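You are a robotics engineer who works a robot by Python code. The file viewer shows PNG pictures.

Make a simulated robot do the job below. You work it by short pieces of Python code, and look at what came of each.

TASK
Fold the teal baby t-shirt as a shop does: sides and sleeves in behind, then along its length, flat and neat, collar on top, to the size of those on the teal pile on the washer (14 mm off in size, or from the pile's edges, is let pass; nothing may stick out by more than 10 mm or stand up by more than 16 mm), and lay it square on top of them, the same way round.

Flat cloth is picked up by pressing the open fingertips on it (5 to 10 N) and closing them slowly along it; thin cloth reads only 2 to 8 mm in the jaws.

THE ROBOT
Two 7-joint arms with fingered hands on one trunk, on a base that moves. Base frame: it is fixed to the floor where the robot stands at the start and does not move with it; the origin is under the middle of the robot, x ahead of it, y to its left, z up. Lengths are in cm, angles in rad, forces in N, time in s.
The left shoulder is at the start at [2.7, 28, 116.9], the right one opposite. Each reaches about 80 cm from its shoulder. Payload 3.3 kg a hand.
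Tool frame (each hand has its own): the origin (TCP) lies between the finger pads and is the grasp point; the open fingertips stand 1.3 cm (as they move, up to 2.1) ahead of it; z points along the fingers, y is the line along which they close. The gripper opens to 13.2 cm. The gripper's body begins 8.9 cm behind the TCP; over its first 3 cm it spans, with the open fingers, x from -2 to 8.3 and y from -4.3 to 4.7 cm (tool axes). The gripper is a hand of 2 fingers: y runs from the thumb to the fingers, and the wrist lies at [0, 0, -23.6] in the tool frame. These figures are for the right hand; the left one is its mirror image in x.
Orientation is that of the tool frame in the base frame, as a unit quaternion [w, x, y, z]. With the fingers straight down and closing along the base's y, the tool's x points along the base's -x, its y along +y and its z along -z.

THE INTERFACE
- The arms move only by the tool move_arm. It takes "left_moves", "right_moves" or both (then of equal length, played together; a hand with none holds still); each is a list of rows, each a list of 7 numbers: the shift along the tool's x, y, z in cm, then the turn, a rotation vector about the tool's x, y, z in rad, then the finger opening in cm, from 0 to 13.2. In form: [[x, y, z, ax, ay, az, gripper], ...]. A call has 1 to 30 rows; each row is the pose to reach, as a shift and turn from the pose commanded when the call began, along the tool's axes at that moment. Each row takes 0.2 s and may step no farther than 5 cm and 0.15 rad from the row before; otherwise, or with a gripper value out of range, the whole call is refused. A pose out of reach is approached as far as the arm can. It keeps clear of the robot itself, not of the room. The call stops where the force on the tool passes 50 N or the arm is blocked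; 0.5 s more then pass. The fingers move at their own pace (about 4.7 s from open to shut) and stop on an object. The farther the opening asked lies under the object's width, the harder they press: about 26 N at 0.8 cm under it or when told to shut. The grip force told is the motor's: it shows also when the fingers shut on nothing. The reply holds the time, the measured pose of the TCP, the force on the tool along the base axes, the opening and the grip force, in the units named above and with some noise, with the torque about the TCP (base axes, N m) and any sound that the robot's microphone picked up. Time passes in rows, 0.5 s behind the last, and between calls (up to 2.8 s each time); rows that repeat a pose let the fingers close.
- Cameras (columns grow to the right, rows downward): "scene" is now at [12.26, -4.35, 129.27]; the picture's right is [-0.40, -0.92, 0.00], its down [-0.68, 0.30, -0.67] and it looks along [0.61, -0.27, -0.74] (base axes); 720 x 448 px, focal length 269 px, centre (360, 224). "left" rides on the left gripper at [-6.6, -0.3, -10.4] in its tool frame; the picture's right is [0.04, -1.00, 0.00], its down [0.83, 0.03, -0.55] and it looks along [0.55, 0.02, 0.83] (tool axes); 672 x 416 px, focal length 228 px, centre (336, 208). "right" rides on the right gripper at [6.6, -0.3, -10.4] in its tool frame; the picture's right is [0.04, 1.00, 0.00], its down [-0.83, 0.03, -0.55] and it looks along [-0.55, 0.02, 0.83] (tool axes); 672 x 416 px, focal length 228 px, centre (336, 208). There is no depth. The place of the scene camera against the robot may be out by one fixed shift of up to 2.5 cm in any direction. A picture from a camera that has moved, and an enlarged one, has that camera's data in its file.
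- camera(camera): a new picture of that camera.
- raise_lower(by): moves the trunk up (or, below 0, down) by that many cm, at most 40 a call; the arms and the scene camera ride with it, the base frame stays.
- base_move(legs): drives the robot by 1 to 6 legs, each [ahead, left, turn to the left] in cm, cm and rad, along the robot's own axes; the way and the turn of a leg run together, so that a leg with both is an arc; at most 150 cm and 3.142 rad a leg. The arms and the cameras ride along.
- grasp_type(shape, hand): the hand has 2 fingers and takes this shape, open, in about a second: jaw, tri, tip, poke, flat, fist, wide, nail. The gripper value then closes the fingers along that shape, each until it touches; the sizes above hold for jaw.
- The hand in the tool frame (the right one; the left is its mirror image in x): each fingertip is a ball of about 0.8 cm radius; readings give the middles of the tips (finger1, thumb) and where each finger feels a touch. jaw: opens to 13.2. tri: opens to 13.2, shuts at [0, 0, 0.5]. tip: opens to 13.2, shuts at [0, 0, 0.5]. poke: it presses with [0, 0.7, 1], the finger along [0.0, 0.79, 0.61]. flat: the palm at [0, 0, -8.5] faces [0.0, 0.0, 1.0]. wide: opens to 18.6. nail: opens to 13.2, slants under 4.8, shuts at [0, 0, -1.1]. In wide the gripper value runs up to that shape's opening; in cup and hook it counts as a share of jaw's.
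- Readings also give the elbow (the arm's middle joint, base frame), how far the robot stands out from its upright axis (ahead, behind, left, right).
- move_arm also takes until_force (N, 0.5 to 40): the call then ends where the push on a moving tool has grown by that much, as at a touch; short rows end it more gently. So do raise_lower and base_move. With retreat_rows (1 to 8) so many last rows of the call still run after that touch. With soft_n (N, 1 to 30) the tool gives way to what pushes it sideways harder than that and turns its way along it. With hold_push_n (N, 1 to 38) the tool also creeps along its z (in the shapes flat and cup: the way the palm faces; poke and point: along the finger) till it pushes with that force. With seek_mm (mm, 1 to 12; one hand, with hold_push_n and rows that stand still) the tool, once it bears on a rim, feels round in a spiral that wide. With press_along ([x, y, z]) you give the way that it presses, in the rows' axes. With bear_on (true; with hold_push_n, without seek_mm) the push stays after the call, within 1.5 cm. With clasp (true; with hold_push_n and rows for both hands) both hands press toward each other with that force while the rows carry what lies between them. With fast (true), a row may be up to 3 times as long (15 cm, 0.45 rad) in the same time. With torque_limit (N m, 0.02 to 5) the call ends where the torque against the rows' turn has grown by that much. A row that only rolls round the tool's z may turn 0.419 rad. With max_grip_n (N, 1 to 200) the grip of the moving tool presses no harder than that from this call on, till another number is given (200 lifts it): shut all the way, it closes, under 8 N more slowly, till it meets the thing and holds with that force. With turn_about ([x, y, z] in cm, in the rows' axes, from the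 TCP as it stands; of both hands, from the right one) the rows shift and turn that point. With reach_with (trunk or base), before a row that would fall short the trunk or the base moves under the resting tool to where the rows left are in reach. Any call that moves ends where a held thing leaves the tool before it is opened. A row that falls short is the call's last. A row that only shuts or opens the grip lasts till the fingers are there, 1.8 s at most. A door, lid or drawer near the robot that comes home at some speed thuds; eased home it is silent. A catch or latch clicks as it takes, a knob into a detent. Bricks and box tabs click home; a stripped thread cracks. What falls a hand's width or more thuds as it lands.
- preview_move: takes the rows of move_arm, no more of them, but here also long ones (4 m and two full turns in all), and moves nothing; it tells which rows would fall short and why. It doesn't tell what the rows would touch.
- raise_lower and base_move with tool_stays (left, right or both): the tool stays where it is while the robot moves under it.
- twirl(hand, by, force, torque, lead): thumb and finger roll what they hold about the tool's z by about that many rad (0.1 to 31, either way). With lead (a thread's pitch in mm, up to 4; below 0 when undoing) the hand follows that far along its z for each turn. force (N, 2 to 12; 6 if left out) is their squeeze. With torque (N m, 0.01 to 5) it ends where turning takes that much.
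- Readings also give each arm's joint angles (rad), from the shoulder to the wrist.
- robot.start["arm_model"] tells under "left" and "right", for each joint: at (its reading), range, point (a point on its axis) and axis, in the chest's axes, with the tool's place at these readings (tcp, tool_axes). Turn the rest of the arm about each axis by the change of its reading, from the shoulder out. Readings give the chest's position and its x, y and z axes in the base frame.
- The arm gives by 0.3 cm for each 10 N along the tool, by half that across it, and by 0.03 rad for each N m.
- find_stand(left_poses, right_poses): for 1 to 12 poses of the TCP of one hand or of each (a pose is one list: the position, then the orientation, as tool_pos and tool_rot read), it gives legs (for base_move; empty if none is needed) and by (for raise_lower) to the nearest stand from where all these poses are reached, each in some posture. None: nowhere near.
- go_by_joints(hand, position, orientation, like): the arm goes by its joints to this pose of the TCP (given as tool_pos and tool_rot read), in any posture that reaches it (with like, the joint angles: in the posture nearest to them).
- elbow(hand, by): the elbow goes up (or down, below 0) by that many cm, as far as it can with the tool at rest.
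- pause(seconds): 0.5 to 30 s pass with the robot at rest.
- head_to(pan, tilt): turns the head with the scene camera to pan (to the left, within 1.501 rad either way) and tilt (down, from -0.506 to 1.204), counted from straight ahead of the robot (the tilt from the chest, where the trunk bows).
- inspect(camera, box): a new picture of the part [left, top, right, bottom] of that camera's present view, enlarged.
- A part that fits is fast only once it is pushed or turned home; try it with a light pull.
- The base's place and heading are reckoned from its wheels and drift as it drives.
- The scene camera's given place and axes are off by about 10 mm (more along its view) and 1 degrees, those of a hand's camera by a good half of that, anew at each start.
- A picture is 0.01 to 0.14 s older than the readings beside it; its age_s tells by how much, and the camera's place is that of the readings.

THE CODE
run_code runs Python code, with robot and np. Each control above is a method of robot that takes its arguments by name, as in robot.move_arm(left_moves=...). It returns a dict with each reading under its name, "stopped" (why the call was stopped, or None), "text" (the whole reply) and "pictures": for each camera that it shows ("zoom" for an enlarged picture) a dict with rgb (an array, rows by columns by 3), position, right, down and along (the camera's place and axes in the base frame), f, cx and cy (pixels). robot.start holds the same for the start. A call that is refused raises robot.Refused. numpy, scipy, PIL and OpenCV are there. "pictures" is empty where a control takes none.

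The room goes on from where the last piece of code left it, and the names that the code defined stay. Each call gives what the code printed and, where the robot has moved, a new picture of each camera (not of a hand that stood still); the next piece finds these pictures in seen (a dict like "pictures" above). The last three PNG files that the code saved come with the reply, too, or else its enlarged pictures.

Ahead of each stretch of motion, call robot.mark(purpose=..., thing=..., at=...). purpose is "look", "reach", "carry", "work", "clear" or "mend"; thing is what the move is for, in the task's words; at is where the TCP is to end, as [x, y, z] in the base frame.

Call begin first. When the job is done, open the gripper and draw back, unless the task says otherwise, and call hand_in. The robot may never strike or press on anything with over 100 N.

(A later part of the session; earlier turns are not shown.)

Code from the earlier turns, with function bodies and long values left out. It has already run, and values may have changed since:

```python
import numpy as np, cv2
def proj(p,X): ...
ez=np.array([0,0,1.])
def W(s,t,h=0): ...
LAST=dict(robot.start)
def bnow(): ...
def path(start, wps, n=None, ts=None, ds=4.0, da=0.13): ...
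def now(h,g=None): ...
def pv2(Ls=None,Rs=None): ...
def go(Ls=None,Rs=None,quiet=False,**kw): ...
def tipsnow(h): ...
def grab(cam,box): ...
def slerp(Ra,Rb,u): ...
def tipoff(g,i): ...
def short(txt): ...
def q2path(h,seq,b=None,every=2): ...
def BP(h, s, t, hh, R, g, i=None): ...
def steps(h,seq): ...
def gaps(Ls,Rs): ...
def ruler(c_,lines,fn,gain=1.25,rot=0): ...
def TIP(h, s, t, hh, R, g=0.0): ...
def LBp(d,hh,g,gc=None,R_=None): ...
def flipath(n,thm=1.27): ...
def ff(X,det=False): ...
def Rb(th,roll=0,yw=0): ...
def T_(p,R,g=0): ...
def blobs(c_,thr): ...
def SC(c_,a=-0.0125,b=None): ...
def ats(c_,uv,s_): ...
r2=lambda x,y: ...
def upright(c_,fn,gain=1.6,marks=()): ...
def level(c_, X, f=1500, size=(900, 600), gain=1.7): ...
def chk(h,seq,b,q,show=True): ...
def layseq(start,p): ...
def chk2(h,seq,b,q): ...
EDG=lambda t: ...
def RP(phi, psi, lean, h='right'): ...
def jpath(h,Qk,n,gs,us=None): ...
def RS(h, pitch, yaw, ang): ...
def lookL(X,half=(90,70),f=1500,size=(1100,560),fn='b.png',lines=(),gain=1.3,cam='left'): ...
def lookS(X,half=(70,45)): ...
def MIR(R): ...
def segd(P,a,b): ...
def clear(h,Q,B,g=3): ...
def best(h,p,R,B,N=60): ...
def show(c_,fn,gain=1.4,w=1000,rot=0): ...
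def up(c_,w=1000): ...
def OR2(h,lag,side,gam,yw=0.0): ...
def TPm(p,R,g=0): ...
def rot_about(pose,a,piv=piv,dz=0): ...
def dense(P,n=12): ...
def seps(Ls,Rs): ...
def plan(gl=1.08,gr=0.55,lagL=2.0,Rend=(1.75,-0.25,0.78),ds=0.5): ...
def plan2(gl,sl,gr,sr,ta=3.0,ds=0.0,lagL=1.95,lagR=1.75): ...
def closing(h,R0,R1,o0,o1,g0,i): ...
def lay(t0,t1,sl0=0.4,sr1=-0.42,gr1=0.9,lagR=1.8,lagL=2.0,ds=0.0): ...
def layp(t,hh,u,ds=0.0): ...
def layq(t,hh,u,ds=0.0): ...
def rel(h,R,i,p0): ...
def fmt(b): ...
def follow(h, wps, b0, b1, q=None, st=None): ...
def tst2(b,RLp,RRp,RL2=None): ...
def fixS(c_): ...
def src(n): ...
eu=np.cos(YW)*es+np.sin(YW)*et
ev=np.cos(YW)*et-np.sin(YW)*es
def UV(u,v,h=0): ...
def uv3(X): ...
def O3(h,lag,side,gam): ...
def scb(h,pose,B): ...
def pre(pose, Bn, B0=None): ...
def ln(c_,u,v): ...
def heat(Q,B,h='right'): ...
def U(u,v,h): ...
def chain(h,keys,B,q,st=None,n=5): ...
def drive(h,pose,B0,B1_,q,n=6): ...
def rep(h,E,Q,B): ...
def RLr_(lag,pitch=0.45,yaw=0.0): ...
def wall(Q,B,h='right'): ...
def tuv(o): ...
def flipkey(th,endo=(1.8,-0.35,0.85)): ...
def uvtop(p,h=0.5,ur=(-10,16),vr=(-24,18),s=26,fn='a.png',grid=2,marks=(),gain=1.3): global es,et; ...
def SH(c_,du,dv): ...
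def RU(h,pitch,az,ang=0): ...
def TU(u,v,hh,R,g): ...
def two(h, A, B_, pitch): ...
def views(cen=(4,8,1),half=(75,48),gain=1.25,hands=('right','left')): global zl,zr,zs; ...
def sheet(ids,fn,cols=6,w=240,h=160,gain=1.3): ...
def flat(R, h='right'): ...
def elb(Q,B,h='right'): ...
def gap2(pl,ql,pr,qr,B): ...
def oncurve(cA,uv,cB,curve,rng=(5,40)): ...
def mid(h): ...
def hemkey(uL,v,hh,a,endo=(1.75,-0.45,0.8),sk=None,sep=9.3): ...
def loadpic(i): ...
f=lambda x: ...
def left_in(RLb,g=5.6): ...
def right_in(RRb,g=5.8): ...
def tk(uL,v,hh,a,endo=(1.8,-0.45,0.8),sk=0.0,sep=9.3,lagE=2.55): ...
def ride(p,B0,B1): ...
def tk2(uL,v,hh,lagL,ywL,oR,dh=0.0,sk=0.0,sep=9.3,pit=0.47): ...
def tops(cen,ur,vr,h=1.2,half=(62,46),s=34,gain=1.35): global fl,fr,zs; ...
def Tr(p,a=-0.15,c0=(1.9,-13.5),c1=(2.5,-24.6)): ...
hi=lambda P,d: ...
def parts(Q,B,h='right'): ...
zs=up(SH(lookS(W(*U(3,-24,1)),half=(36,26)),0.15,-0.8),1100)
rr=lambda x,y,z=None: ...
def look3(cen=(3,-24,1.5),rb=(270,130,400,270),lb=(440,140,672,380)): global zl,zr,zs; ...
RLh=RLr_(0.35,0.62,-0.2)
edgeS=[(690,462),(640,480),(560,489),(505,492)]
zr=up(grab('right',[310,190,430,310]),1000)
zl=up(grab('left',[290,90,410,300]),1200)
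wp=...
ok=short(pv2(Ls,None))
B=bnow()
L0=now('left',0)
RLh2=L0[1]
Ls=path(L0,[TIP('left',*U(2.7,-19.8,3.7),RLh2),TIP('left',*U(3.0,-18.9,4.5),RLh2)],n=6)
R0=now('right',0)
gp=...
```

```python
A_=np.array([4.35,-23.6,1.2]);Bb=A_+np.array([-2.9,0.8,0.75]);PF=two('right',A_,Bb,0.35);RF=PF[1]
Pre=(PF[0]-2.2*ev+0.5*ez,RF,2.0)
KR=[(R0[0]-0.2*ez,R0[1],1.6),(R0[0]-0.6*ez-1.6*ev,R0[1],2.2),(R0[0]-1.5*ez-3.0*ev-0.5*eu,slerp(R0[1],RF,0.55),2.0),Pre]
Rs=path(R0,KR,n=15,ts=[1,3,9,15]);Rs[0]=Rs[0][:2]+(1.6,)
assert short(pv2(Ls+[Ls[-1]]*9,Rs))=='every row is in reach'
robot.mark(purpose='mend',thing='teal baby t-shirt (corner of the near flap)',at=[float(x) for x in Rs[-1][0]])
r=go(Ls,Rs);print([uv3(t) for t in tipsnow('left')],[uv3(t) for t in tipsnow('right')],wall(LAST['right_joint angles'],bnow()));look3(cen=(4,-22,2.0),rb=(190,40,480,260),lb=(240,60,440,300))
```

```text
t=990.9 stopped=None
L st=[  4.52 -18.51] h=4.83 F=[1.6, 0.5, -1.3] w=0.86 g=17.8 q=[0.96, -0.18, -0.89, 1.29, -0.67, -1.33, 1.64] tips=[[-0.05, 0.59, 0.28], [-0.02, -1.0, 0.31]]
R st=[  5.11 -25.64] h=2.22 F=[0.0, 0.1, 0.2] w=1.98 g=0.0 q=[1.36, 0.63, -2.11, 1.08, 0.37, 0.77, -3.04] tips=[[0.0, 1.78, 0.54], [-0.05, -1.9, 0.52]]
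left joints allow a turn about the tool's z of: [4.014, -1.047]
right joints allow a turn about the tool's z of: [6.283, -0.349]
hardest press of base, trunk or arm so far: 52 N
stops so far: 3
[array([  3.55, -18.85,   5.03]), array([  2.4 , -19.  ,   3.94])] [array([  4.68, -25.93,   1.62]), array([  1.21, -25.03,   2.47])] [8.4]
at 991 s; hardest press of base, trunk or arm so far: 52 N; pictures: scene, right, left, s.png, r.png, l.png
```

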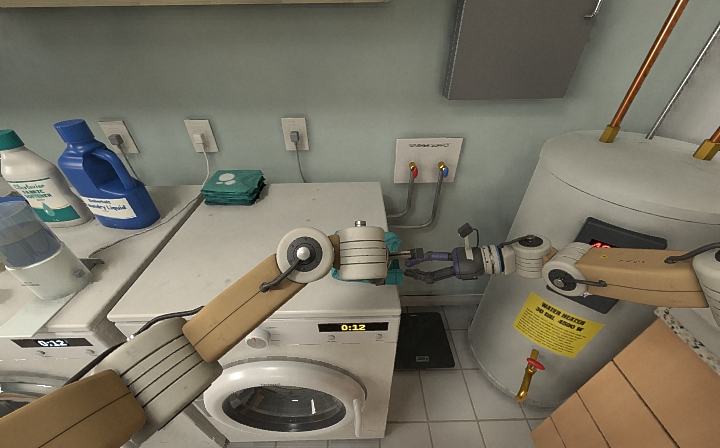

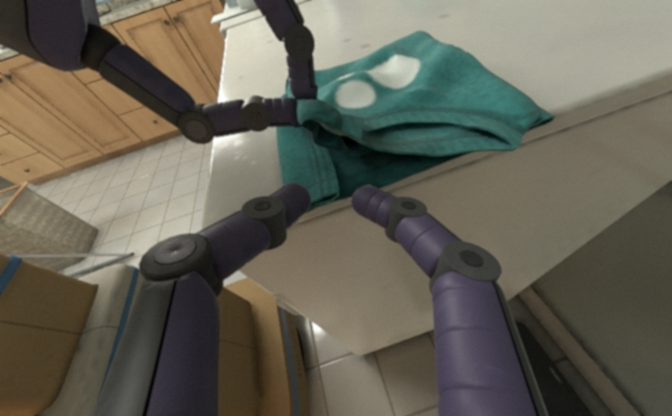

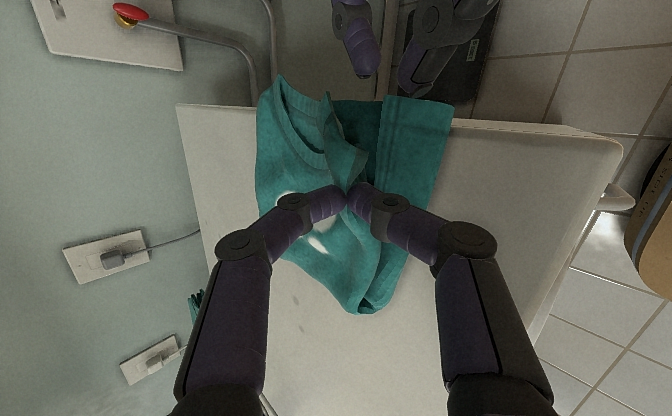

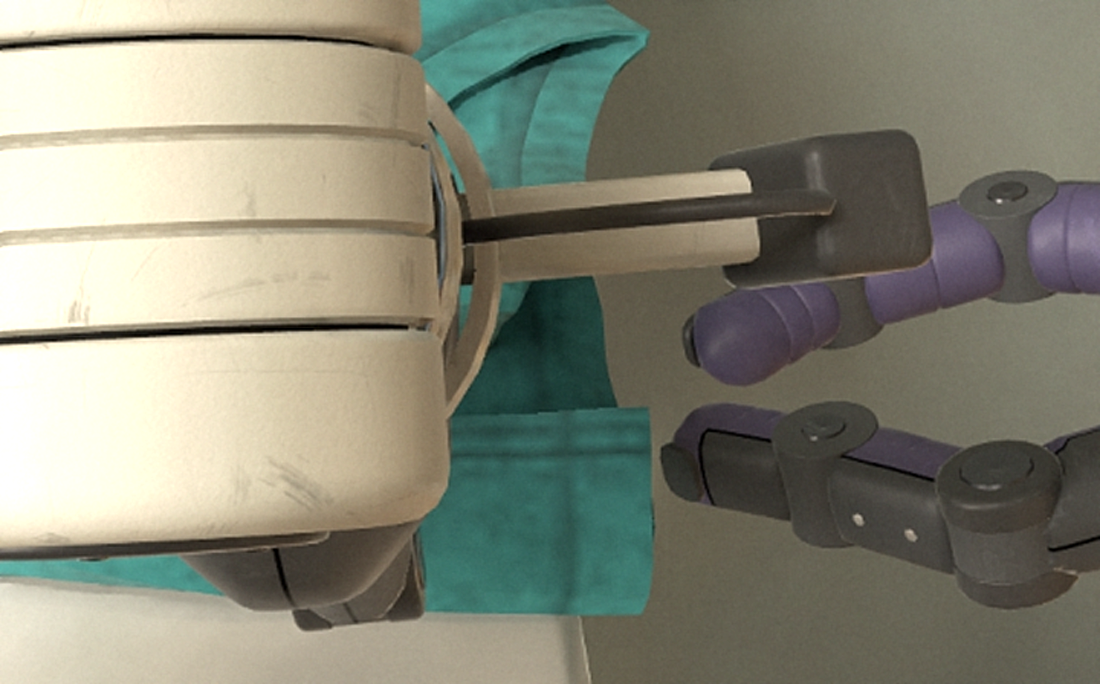

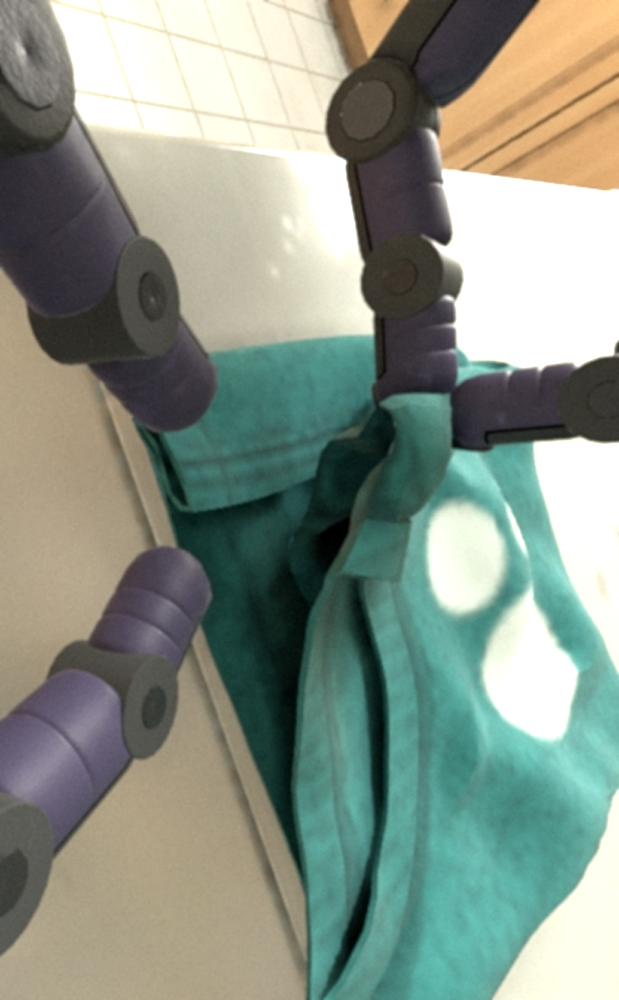

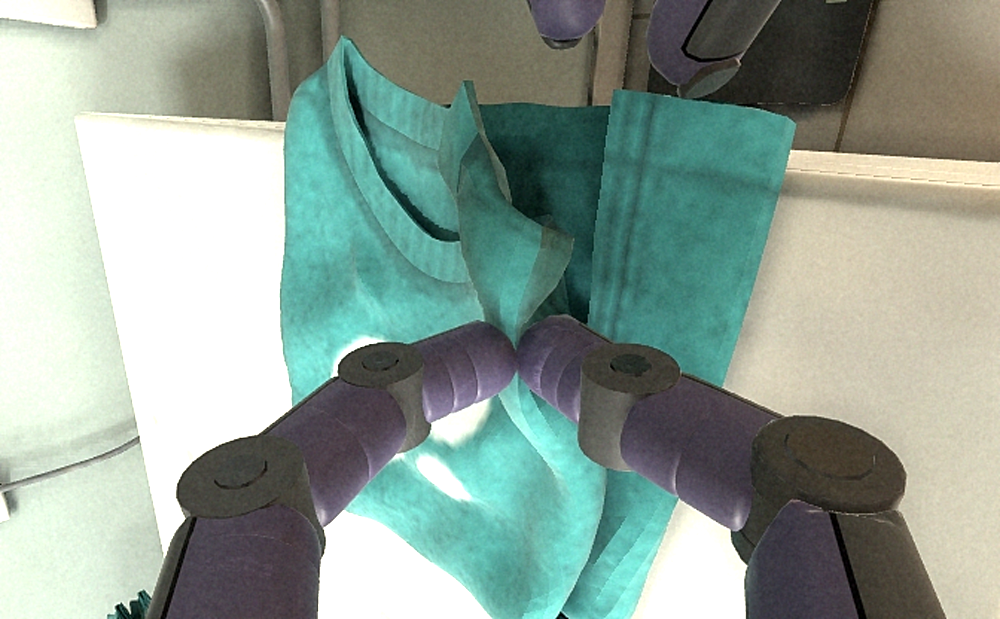

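```python
c_,e_=tuv([(zs,650,407),(zl,614,88),rr(187,512)]);print(c_,e_);assert abs(c_[0]-3.4)<0.35 and abs(c_[1]+24.2)<0.35
wp=[(4.65,-24.7,1.55,2.0,2.0),(4.6,-23.9,1.35,2.0,2.0),(4.5,-23.55,1.1,1.95,1.9),(4.4,-23.5,1.05,1.6,1.5),(4.25,-23.5,1.05,1.25,1.2),(4.12,-23.5,1.05,0.85,0),(4.0,-23.5,1.08,0.5,0),(3.92,-23.5,1.12,0.3,0),(3.9,-23.5,1.15,0.25,0),(3.9,-23.5,1.2,0.25,0)]
Rs=[BP('right',*U(u_,v_,h_),RF,ge,0)[:2]+(gc,) for u_,v_,h_,ge,gc in wp]
ok=short(pv2(None,Rs));gp=gaps([now('left',0)]*len(Rs),Rs)[0];print(ok,gp);assert ok=='every row is in reach' and gp.min()>1.0
robot.mark(purpose='mend',thing='teal baby t-shirt (pinch the corner of the near flap)',at=[float(x) for x in Rs[-1][0]])
r=go(None,Rs,max_grip_n=18);print([uv3(t) for t in tipsnow('right')],wall(LAST['right_joint angles'],bnow()))
def look4(cen=(4,-22,2.0),rb=(220,70,460,260),lb=(260,50,500,250),lrot=-1,rrot=0,g=1.6):
    global zs,zr,zl
    zs=up(SH(lookS(W(*U(*cen)),half=(36,26)),0.15,-0.68),1000);ruler(zs,[],'s.png',1.5)
    zr=up(grab('right',list(rb)),1000);ruler(zr,[],'r.png',g,rot=rrot)
    zl=up(grab('left',list(lb)),1000);ruler(zl,[],'l.png',g,rot=lrot)
look4()
```

```text
[  3.51 -24.33   1.21] [0.04 0.05 0.09]
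every row is in reach [3.4 2.7 2.6 2.6 2.7 2.8 2.9 2.9 2.9 2.9]
t=994.3 stopped=None
L st=[  4.54 -18.52] h=4.87 F=[1.5, 0.1, -1.4] w=0.86 g=18.0 q=[0.96, -0.18, -0.89, 1.29, -0.67, -1.33, 1.64] tips=[[-0.05, 0.59, 0.28], [-0.02, -1.0, 0.31]]
R st=[  4.9 -23.3] h=1.54 F=[-0.3, 0.2, 0.3] w=0.00 g=17.9 q=[1.36, 0.58, -2.12, 1.08, 0.35, 0.72, -3.03] tips=[[0.02, 0.58, 0.74], [-0.02, -0.46, 0.51]]
right joints allow a turn about the tool's z of: [6.283, -0.349]
hardest press of base, trunk or arm so far: 52 N
stops so far: 3
[array([  3.58, -23.08,   1.18]), array([  2.55, -23.04,   1.46])] [9.8]
at 994 s; hardest press of base, trunk or arm so far: 52 N; pictures: scene, right, s.png, r.png, l.png
```

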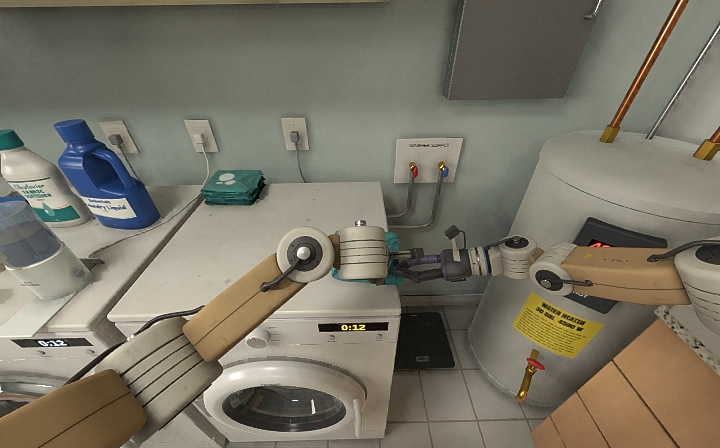

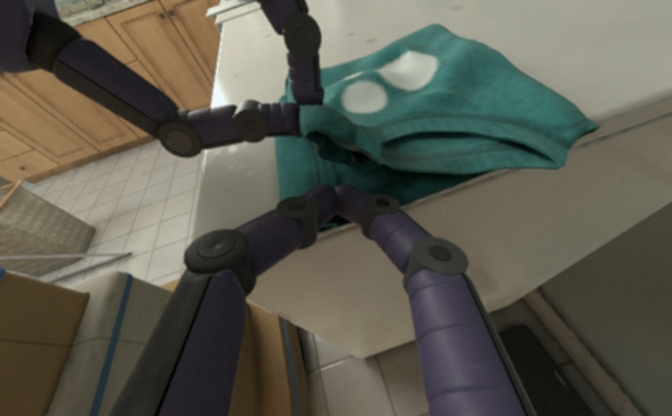

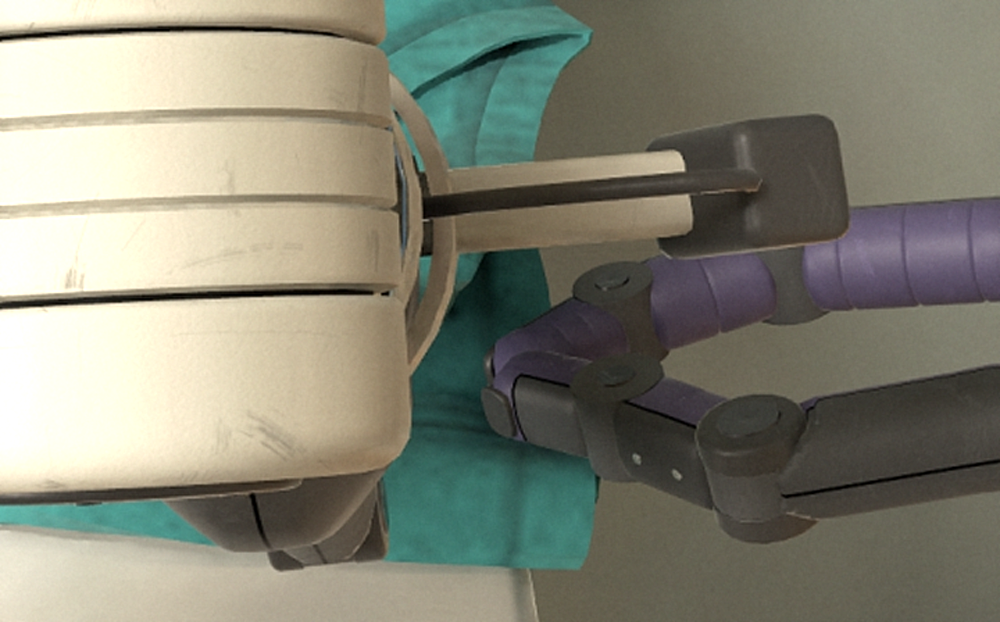

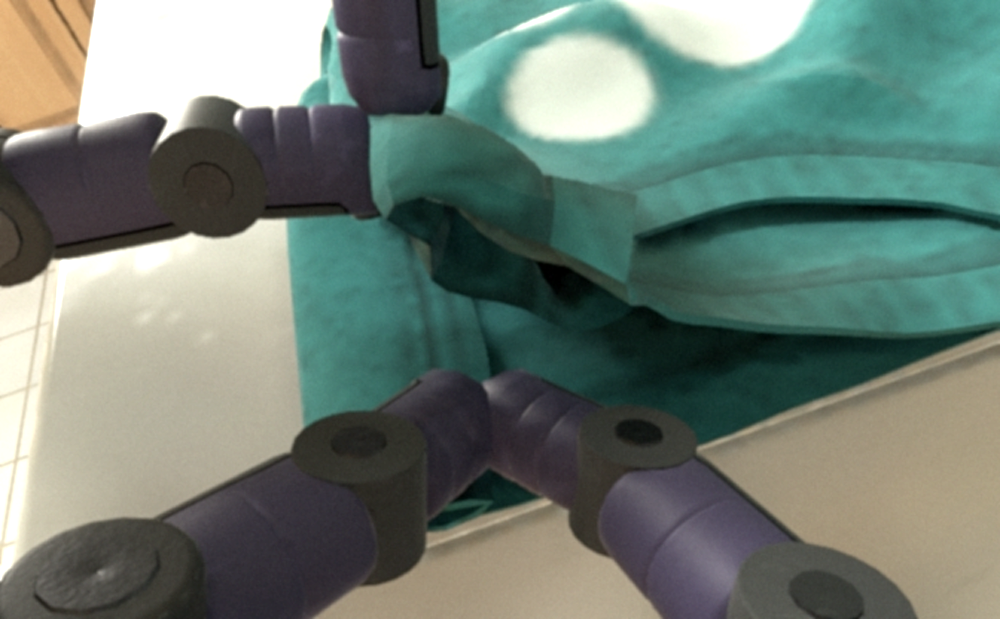

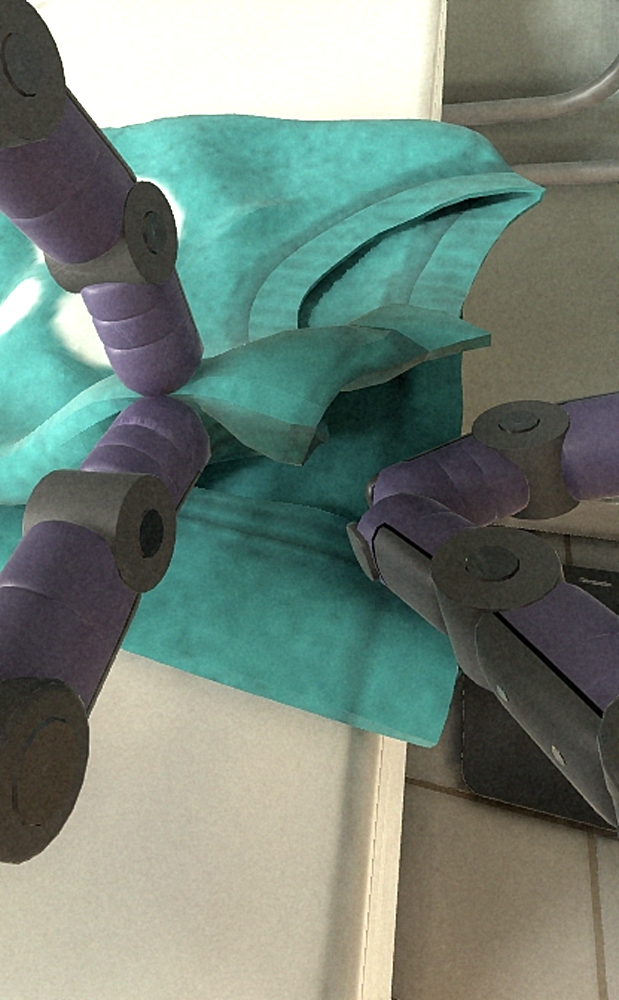

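```python
R0=now('right',0);Rs=[(R0[0]+a*ez+0.3*a*eu,R0[1],0) for a in (0.4,0.8,1.1)]
r=go(None,Rs);print([uv3(t) for t in tipsnow('right')]);look4(rb=(250,150,430,290),lb=(320,50,470,200),g=1.9)
```

```text
t=995.4 stopped=None
L st=[  4.54 -18.52] h=4.86 F=[1.6, 0.1, -1.5] w=0.86 g=18.5 q=[0.96, -0.18, -0.89, 1.29, -0.67, -1.33, 1.64] tips=[[-0.05, 0.59, 0.28], [-0.02, -1.0, 0.31]]
R st=[  5.24 -23.29] h=2.62 F=[-0.3, -0.1, 0.0] w=0.00 g=12.3 q=[1.39, 0.59, -2.12, 1.1, 0.34, 0.72, -3.02] tips=[[-0.03, 0.75, 0.58], [0.02, -0.57, 0.48]]
right joints allow a turn about the tool's z of: [6.283, -0.349]
hardest press of base, trunk or arm so far: 52 N
stops so far: 3
[array([  4.04, -23.32,   2.22]), array([  2.8 , -23.06,   2.62])]
at 996 s; hardest press of base, trunk or arm so far: 52 N; pictures: scene, right, s.png, r.png, l.png
```

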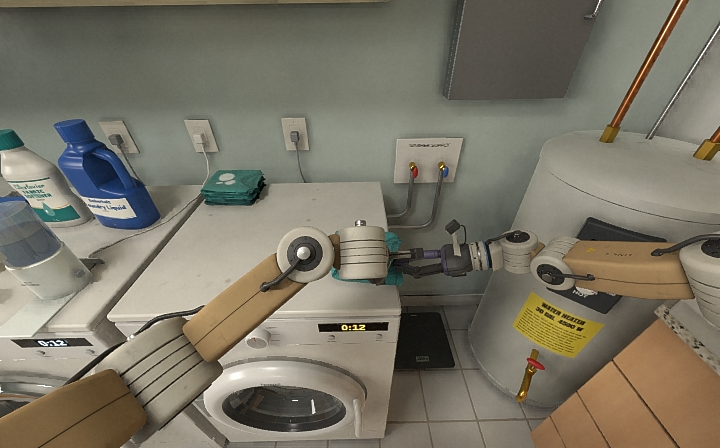

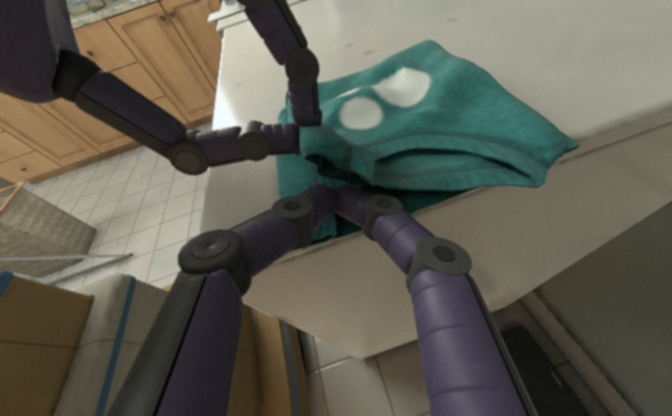

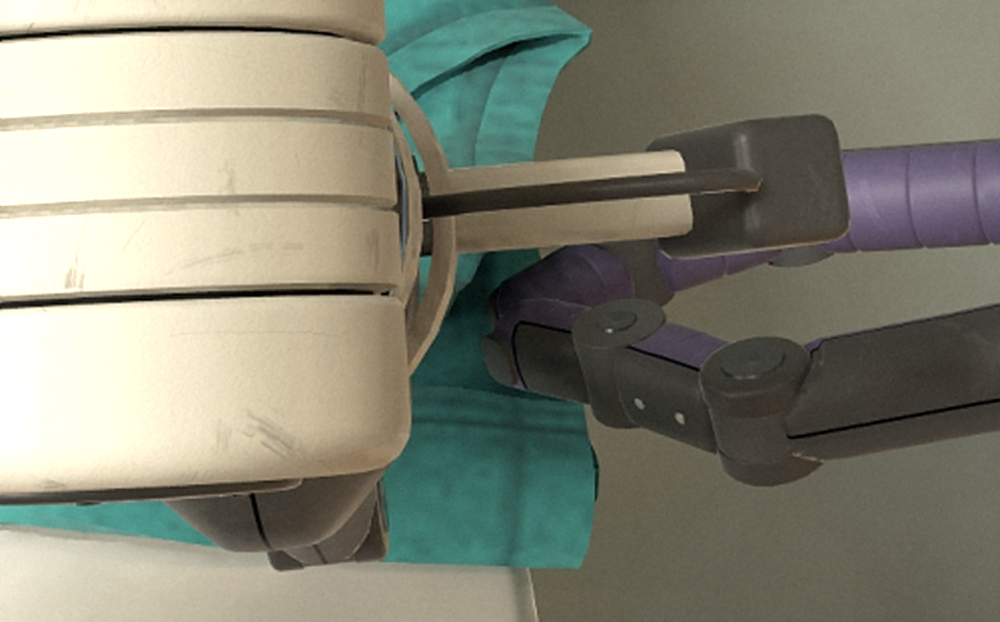

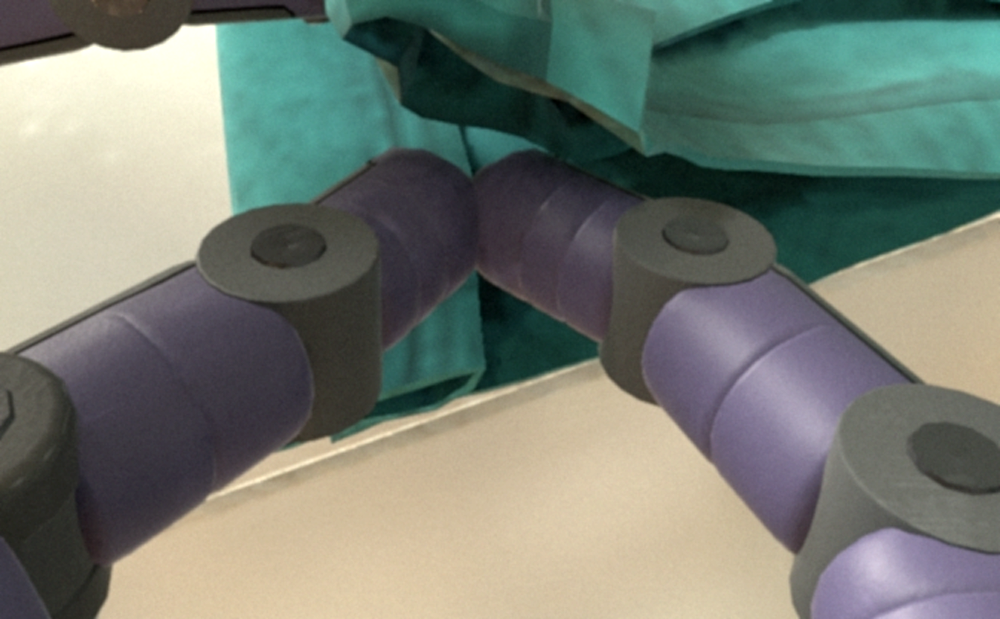

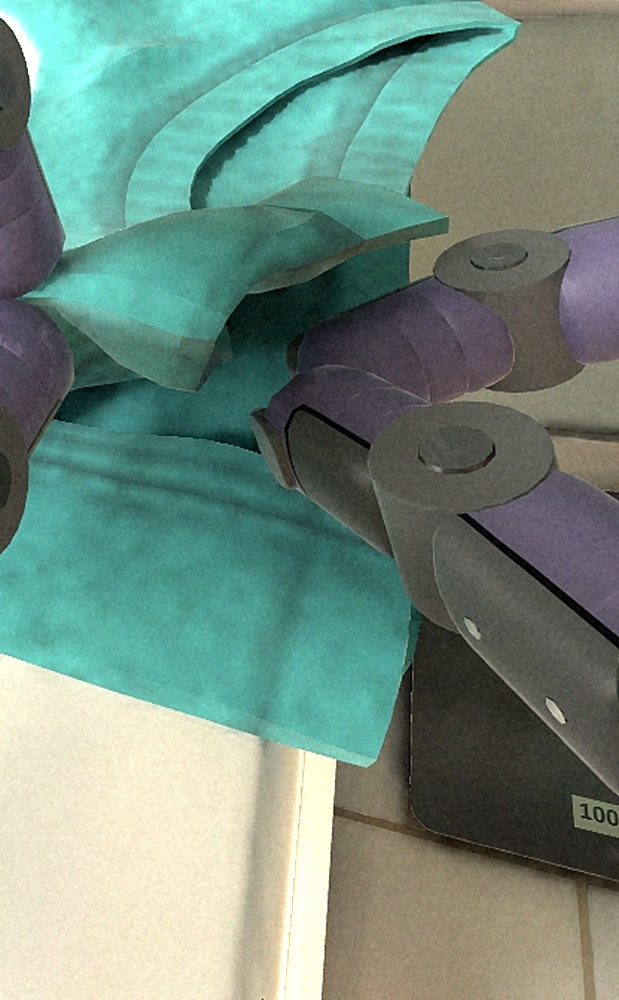

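```python
L0=now('left',0);L1=TIP('left',*U(3.2,-18.2,4.7),L0[1])
for o in ((0.9,-0.4,0.5),(0.95,-0.55,0.4),(0.85,-0.6,0.3),(0.9,-0.5,0.2),(0.9,-0.5,0.6)):
    RD=O3('right',*o);R0=now('right',0)
    K=[BP('right',*U(4.1,-24.6,2.0),slerp(R0[1],RD,0.4),1.8,0),BP('right',*U(3.5,-25.5,0.5),RD,2.2,0),BP('right',*U(3.35,-25.0,-0.35),RD,2.2,0)]
    Rs=path(R0,K,n=9,ts=[3,7,9]);R2=[BP('right',*U(3.35,-24.7,0.05),RD,2.2,0),BP('right',*U(3.35,-24.5,0.9),RD,2.0,0),BP('right',*U(3.35,-24.5,1.0),RD,0.3,0),BP('right',*U(7.3,-24.2,1.5),RD,0.3,0)]
    Q=q2path('right',Rs+R2);print(o,steps('right',Rs),short(pv2(None,Rs+R2)),Q[-3].round(2),wall(Q,B).min().round(1),gaps([L1]*13,Rs+R2)[0][-6:],uv3(R2[0][0]+RD@tipoff(2.2,1)))
```

```text
(0.9, -0.4, 0.5) (np.float64(0.58), np.float64(0.122)) every row is in reach [ 1.55  0.72 -2.09  1.68 -0.03 -0.08 -2.45] 5.6 [3.  2.9 2.5 2.1 3.5 3.9] [  1.87 -21.96   2.23]
(0.95, -0.55, 0.4) (np.float64(0.57), np.float64(0.102)) every row is in reach [ 1.62  0.68 -2.16  1.6  -0.06  0.08 -2.54] 6.4 [3.3 3.3 2.8 2.4 3.6 4. ] [  1.36 -22.06   1.93]
(0.85, -0.6, 0.3) (np.float64(0.58), np.float64(0.095)) every row is in reach [ 1.6   0.67 -2.16  1.49 -0.03  0.28 -2.56] 6.9 [3.5 3.5 3.  2.7 3.7 4.2] [  1.2  -22.34   2.12]
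(0.9, -0.5, 0.2) (np.float64(0.58), np.float64(0.118)) every row is in reach [ 1.7   0.56 -2.19  1.4  -0.21  0.38 -2.41] 7.9 [3.2 3.2 2.7 2.4 3.6 4.1] [  1.53 -22.09   2.12]
(0.9, -0.5, 0.6) (np.float64(0.57), np.float64(0.108)) every row is in reach [ 1.43  0.76 -2.08  1.7   0.18 -0.12 -2.65] 4.8 [3.2 3.2 2.7 2.4 3.6 4. ] [  1.53 -22.09   2.12]
at 996 s; hardest press of base, trunk or arm so far: 52 N; pictures: scene
```

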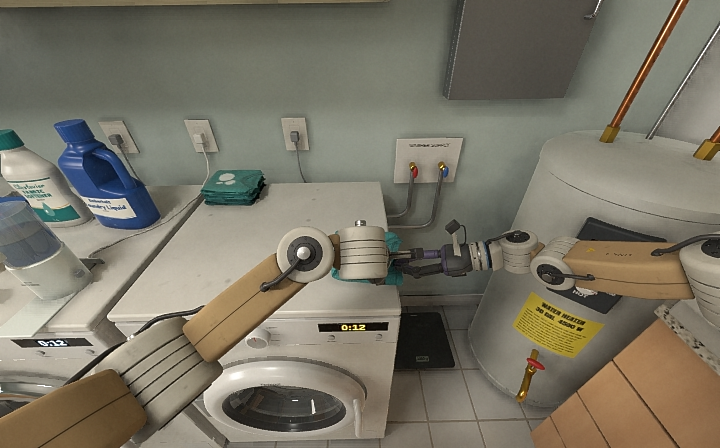

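```python
RD=O3('right',0.85,-0.55,0.35);R0=now('right',0)
K=[BP('right',*U(4.3,-24.6,2.0),slerp(R0[1],RD,0.45),2.0,0),BP('right',*U(3.8,-25.6,0.7),RD,2.4,0),BP('right',*U(3.6,-25.3,-0.1),RD,2.4,0)]
Rs=path(R0,K,n=8,ts=[3,6.5,8]);Rs[0]=Rs[0][:2]+(1.3,);Rs[1]=Rs[1][:2]+(1.6,)
ok=short(pv2(None,Rs));gp=gaps([now('left',0)]*len(Rs),Rs)[0];print(ok,gp);assert ok=='every row is in reach' and gp.min()>1.0
robot.mark(purpose='mend',thing='teal baby t-shirt (pinch the corner of the near flap)',at=[float(x) for x in Rs[-1][0]])
r=go(None,Rs);print([uv3(t) for t in tipsnow('right')],wall(LAST['right_joint angles'],bnow()));look4(rb=(260,130,440,280),lb=(320,40,470,190),g=1.9)
ruler(zs,[[tipsnow('right')[0]]],'s.png',1.6)
```

```text
every row is in reach [2.3 2.4 2.4 2.4 2.5 2.5 2.5 2.5]
t=997.8 stopped=None
L st=[  4.58 -18.52] h=4.80 F=[1.3, 0.4, -1.5] w=0.86 g=18.3 q=[0.96, -0.18, -0.9, 1.28, -0.67, -1.32, 1.64] tips=[[-0.05, 0.59, 0.28], [-0.02, -1.0, 0.31]]
R st=[  4.48 -24.08] h=1.32 F=[-0.1, 0.4, 0.6] w=2.47 g=0.0 q=[1.56, 0.69, -2.12, 1.52, -0.03, 0.21, -2.55] tips=[[-0.05, 2.1, 0.43], [-0.04, -2.0, 0.4]]
right joints allow a turn about the tool's z of: [6.283, -0.698]
hardest press of base, trunk or arm so far: 52 N
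stops so far: 3
[array([  3.63, -25.39,  -0.13]), array([  1.47, -22.8 ,   2.2 ])] [7.]
at 998 s; hardest press of base, trunk or arm so far: 52 N; pictures: scene, right, r.png, l.png, s.png
```

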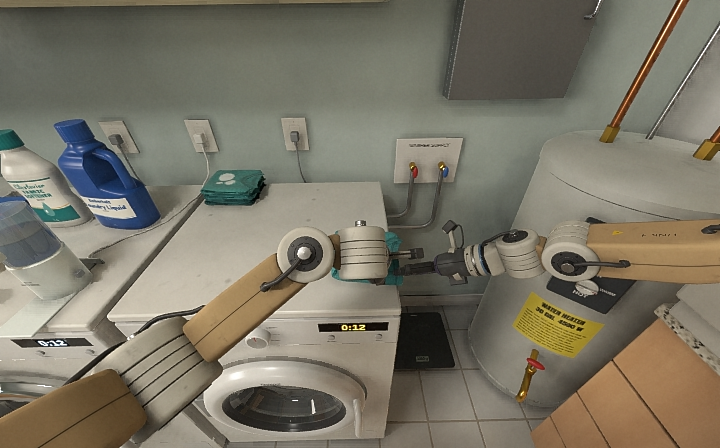

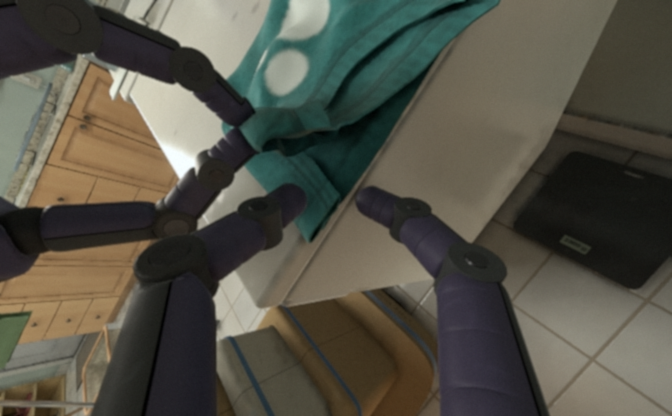

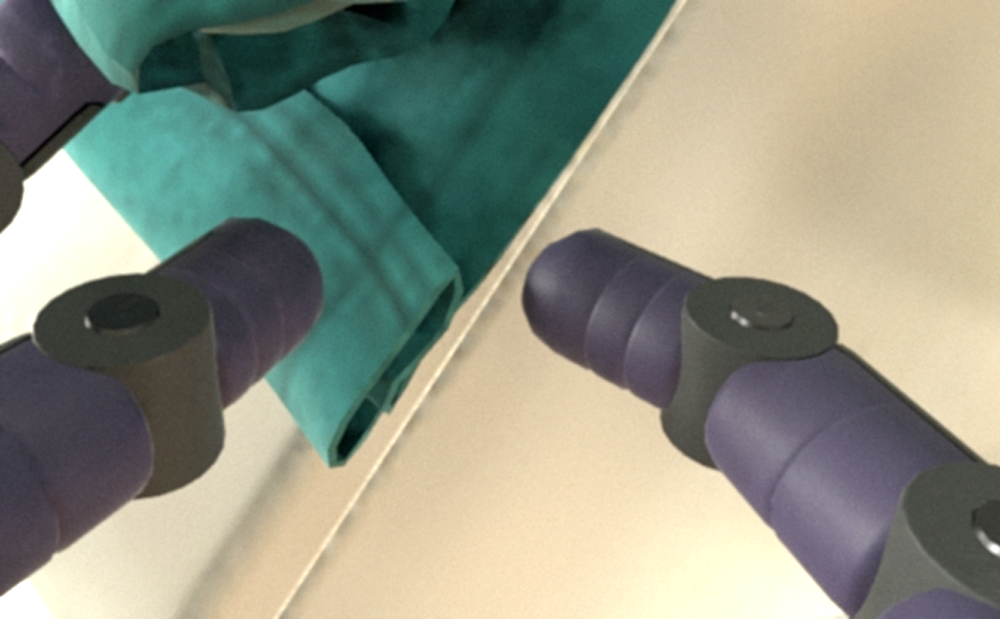

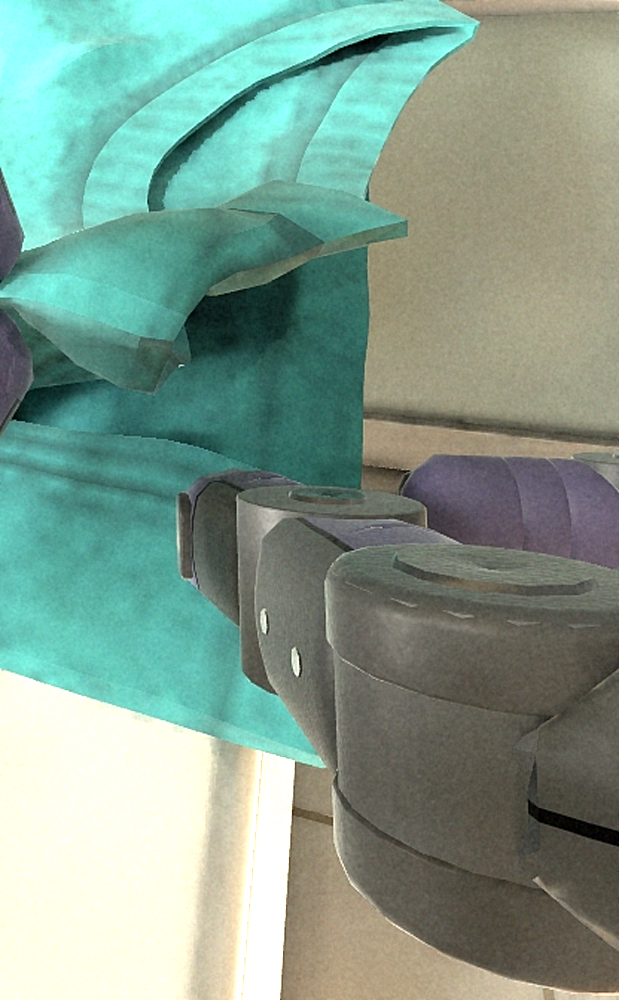

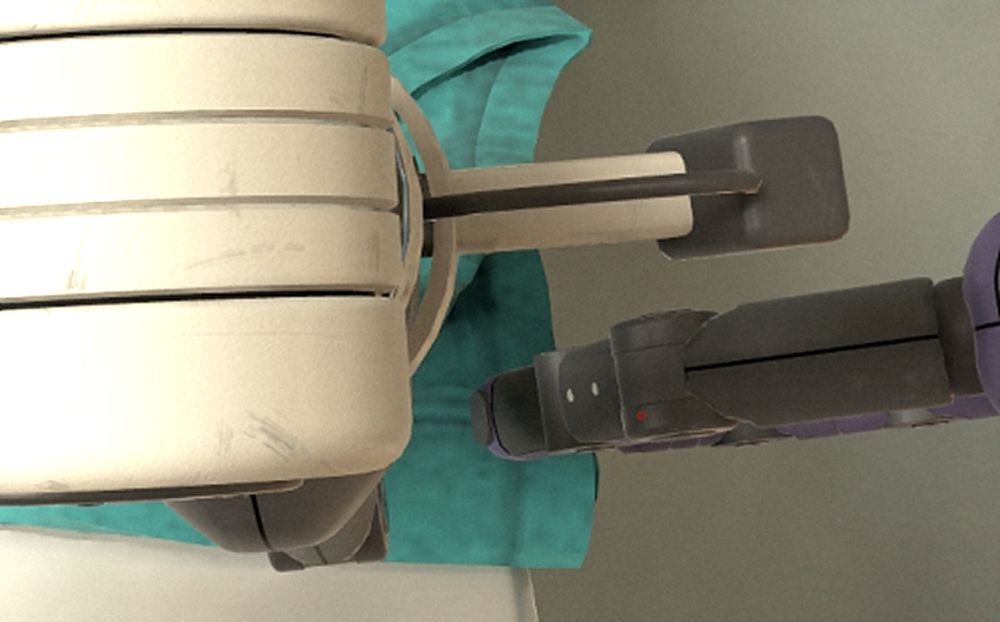

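```python
print('corner',tuv([(zs,583,403),(zr,457,268)]),'inner fold',tuv([(zs,598,497),(zr,389,411)]),'nose',tuv([(zs,582,567),(zr,335,464)]))
for p in [(480,283),(520,228),(580,148)]: print('body hem',oncurve(zr,p,zs,[(540,250),(549,290),(553,345),(560,400),(575,450)],rng=(8,25)))
print(uv3(zr['position']),[proj(zr,t).round() for t in tipsnow('right')])
```

```text
corner (array([  2.93, -24.1 ,   0.98]), array([0., 0.])) inner fold (array([  0.87, -24.19,   0.64]), array([0.04, 0.04])) nose (array([ -0.39, -23.73,   0.24]), array([0.03, 0.03]))
body hem (array([  2.86, -23.93,   0.11]), np.float64(0.2))
body hem (array([  3.76, -23.87,  -0.03]), np.float64(0.1))
body hem (array([  5.09, -23.88,  -0.13]), np.float64(0.4))
[  4.01 -31.03  10.55] [array([600., 296.]), array([274., 287.])]
at 998 s; hardest press of base, trunk or arm so far: 52 N; pictures: none, as the robot has not moved
```

```python
RE=O3('right',0.55,-0.78,0.3);print(RE[:,1].round(2))
wl=[(3.9,-25.2,0.6),(4.2,-24.6,1.2),(4.2,-23.95,1.25),(4.15,-23.8,0.75),(4.1,-23.85,0.2),(4.0,-23.9,-0.25)]
Rs=[BP('right',*U(*w),slerp(RD,RE,min(1,(i+1)/3)),2.6,0) for i,w in enumerate(wl)]
ok=short(pv2(None,Rs));gp=gaps([now('left',0)]*len(Rs),Rs)[0];print(ok,gp,steps('right',Rs));assert ok=='every row is in reach' and gp.min()>0.8
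r=go(None,Rs);print([uv3(t) for t in tipsnow('right')],wall(LAST['right_joint angles'],bnow()));look4(rb=(280,140,430,270),lb=(320,40,470,190),g=2.0)
```

```text
[ 0.76 -0.25 -0.61]
every row is in reach [2.3 2.  1.9 1.8 2.  2.2] (np.float64(0.72), np.float64(0.127))
t=999.4 stopped=None
L st=[  4.57 -18.54] h=4.81 F=[1.4, 0.4, -1.4] w=0.86 g=17.6 q=[0.96, -0.18, -0.9, 1.28, -0.67, -1.32, 1.64] tips=[[-0.05, 0.59, 0.28], [-0.02, -1.0, 0.31]]
R st=[  4.44 -23.31] h=1.10 F=[-0.2, -0.1, 1.1] w=2.58 g=0.0 q=[1.24, 0.65, -1.99, 1.2, 0.37, 0.58, -2.7] tips=[[-0.05, 2.1, 0.43], [-0.04, -2.0, 0.4]]
right joints allow a turn about the tool's z of: [6.283, -0.698]
hardest press of base, trunk or arm so far: 52 N
stops so far: 3
[array([  4.01, -23.98,  -0.31]), array([  1.12, -22.49,   2.19])] [7.9]
at 999 s; hardest press of base, trunk or arm so far: 52 N; pictures: scene, right, s.png, r.png, l.png
```

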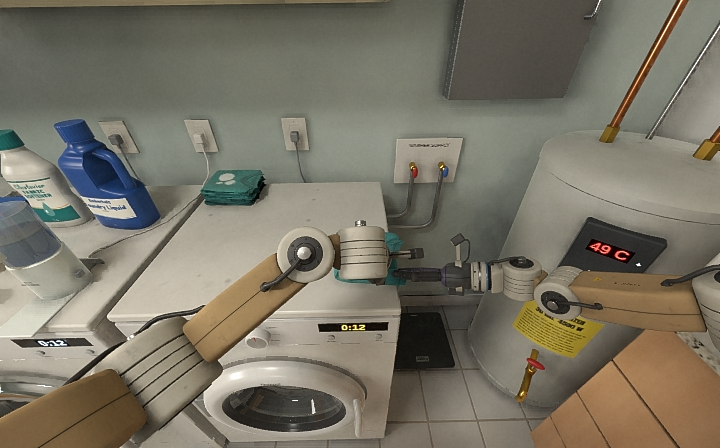

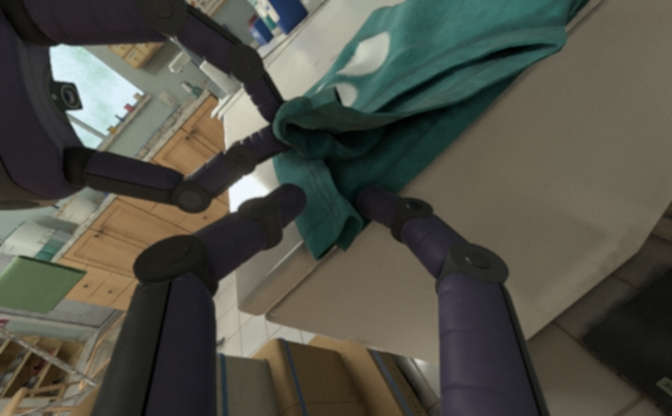

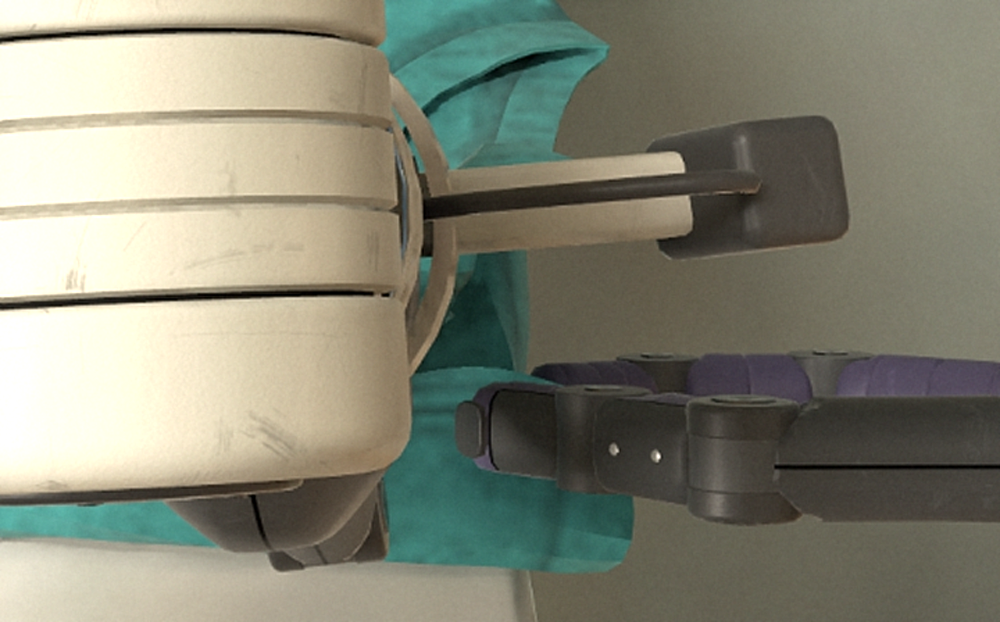

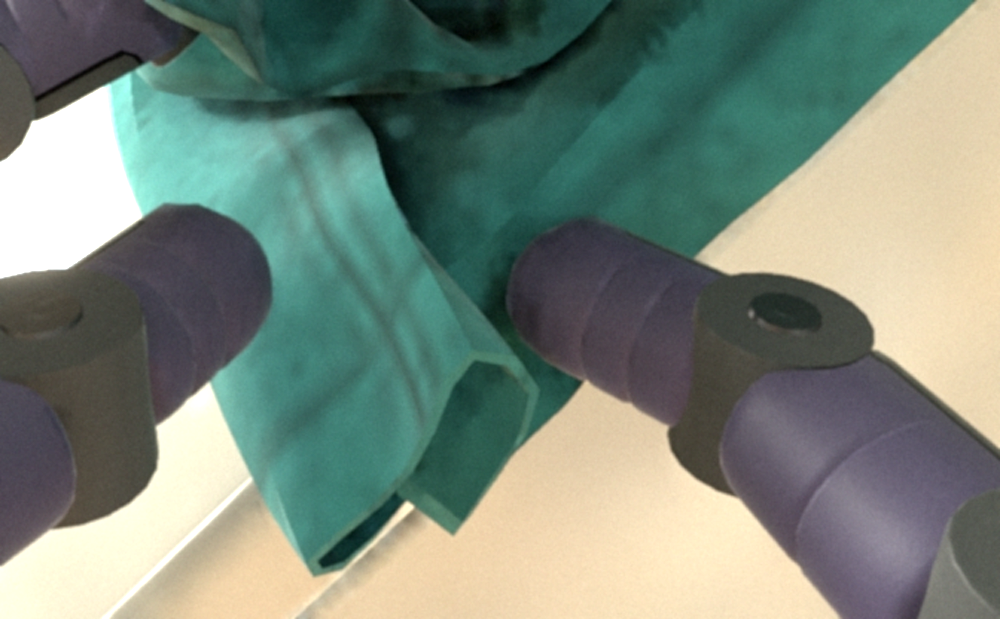

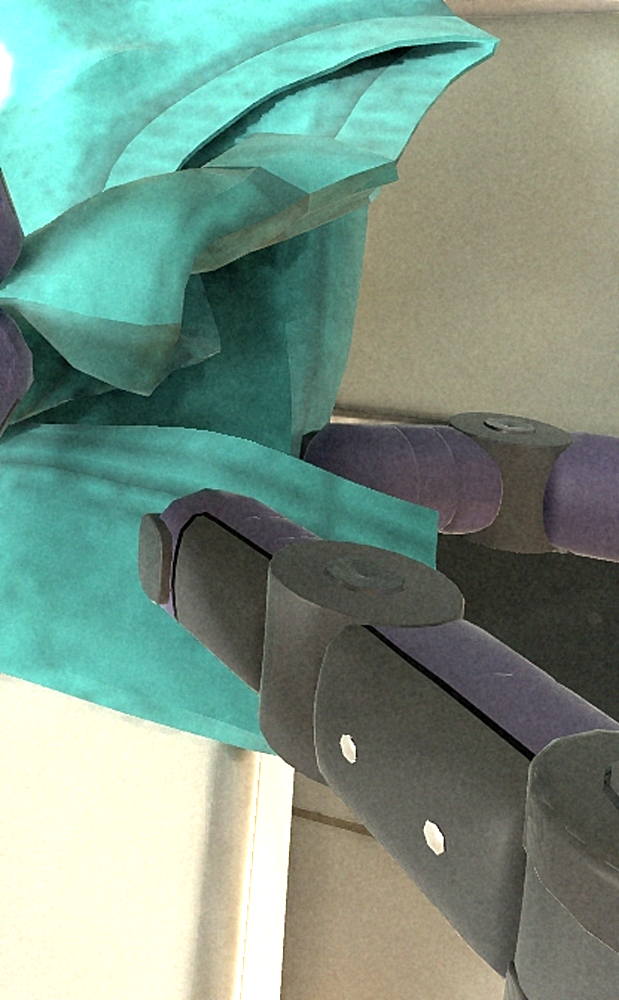

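```python
rl=lambda x,y:(zl,y,zl['rgb'].shape[0]-1-x)
for nm,p in (('top',(473,356)),('mid',(514,367)),('low',(537,392))): print(nm,tuv([rl(437,511),(zr,*p)]))
seamL=[(60,424),(200,431),(270,448),(330,473),(437,511)]
seamL=[rl(*p)[1:] for p in seamL]
for p in [(378,150),(395,205),(420,250),(470,305),(510,355)]: print(p,oncurve(zr,p,zl,seamL,rng=(8,25)))
print('nose',tuv([(zs,620,568),(zr,315,572)]))
```

```text
top (array([  2.83, -24.9 ,   1.13]), array([0.09, 0.09]))
mid (array([  3.04, -24.95,   0.72]), array([0.1, 0.1]))
low (array([  3.11, -25.03,   0.41]), array([0.21, 0.21]))
(378, 150) (array([  3.39, -21.71,   1.5 ]), np.float64(0.5))
(395, 205) (array([  3.15, -22.95,   1.62]), np.float64(0.3))
(420, 250) (array([  3.04, -23.61,   1.46]), np.float64(0.5))
(470, 305) (array([  3.05, -24.38,   1.12]), np.float64(0.4))
(510, 355) (array([  3.01, -24.93,   0.76]), np.float64(7.9))
nose (array([ -0.2 , -24.51,  -0.06]), array([0.01, 0.01]))
at 999 s; hardest press of base, trunk or arm so far: 52 N; pictures: none, as the robot has not moved
```

```python
RE2=O3('right',0.5,-0.65,0.3)
wp=[(3.75,-24.2,-0.3,2.6,2.6),(3.3,-24.25,-0.3,2.6,2.6),(3.0,-24.25,-0.1,2.55,2.5),(3.0,-24.2,0.25,2.2,2.05),(3.0,-24.15,0.5,1.75,1.55),(3.0,-24.15,0.65,1.3,1.2),(3.0,-24.2,0.75,0.9,0),(3.0,-24.25,0.85,0.5,0),(3.0,-24.3,0.9,0.3,0),(3.0,-24.3,0.95,0.25,0),(3.0,-24.3,0.95,0.25,0)]
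Rs=[BP('right',*U(u_,v_,h_),slerp(RE,RE2,min(1,(i+1)/2)),ge,0)[:2]+(gc,) for i,(u_,v_,h_,ge,gc) in enumerate(wp)]
ok=short(pv2(None,Rs));gp=gaps([now('left',0)]*len(Rs),Rs)[0];print(ok,gp);assert ok=='every row is in reach' and gp.min()>0.8
r=go(None,Rs,max_grip_n=18);print([uv3(t) for t in tipsnow('right')],wall(LAST['right_joint angles'],bnow()));look4(rb=(270,140,430,280),lb=(320,40,470,190),g=2.0)
```

```text
every row is in reach [2.4 2.5 2.6 2.5 2.5 2.6 3.  3.1 3.2 3.2 3.2]
t=1002.1 stopped=None
L st=[  4.57 -18.53] h=4.81 F=[1.5, 0.3, -1.4] w=0.86 g=17.9 q=[0.96, -0.18, -0.9, 1.28, -0.67, -1.32, 1.64] tips=[[-0.05, 0.59, 0.28], [-0.02, -1.0, 0.31]]
R st=[  4.41 -24.15] h=1.65 F=[-0.4, 0.4, 0.4] w=0.00 g=17.8 q=[1.26, 0.7, -1.97, 1.26, 0.31, 0.56, -2.6] tips=[[-0.04, 0.84, 0.71], [0.05, -0.73, 0.71]]
right joints allow a turn about the tool's z of: [6.283, -0.698]
hardest press of base, trunk or arm so far: 52 N
stops so far: 3
[array([  3.03, -24.1 ,   0.86]), array([  2.14, -23.5 ,   2.01])] [6.9]
at 1003 s; hardest press of base, trunk or arm so far: 52 N; pictures: scene, right, s.png, r.png, l.png
```

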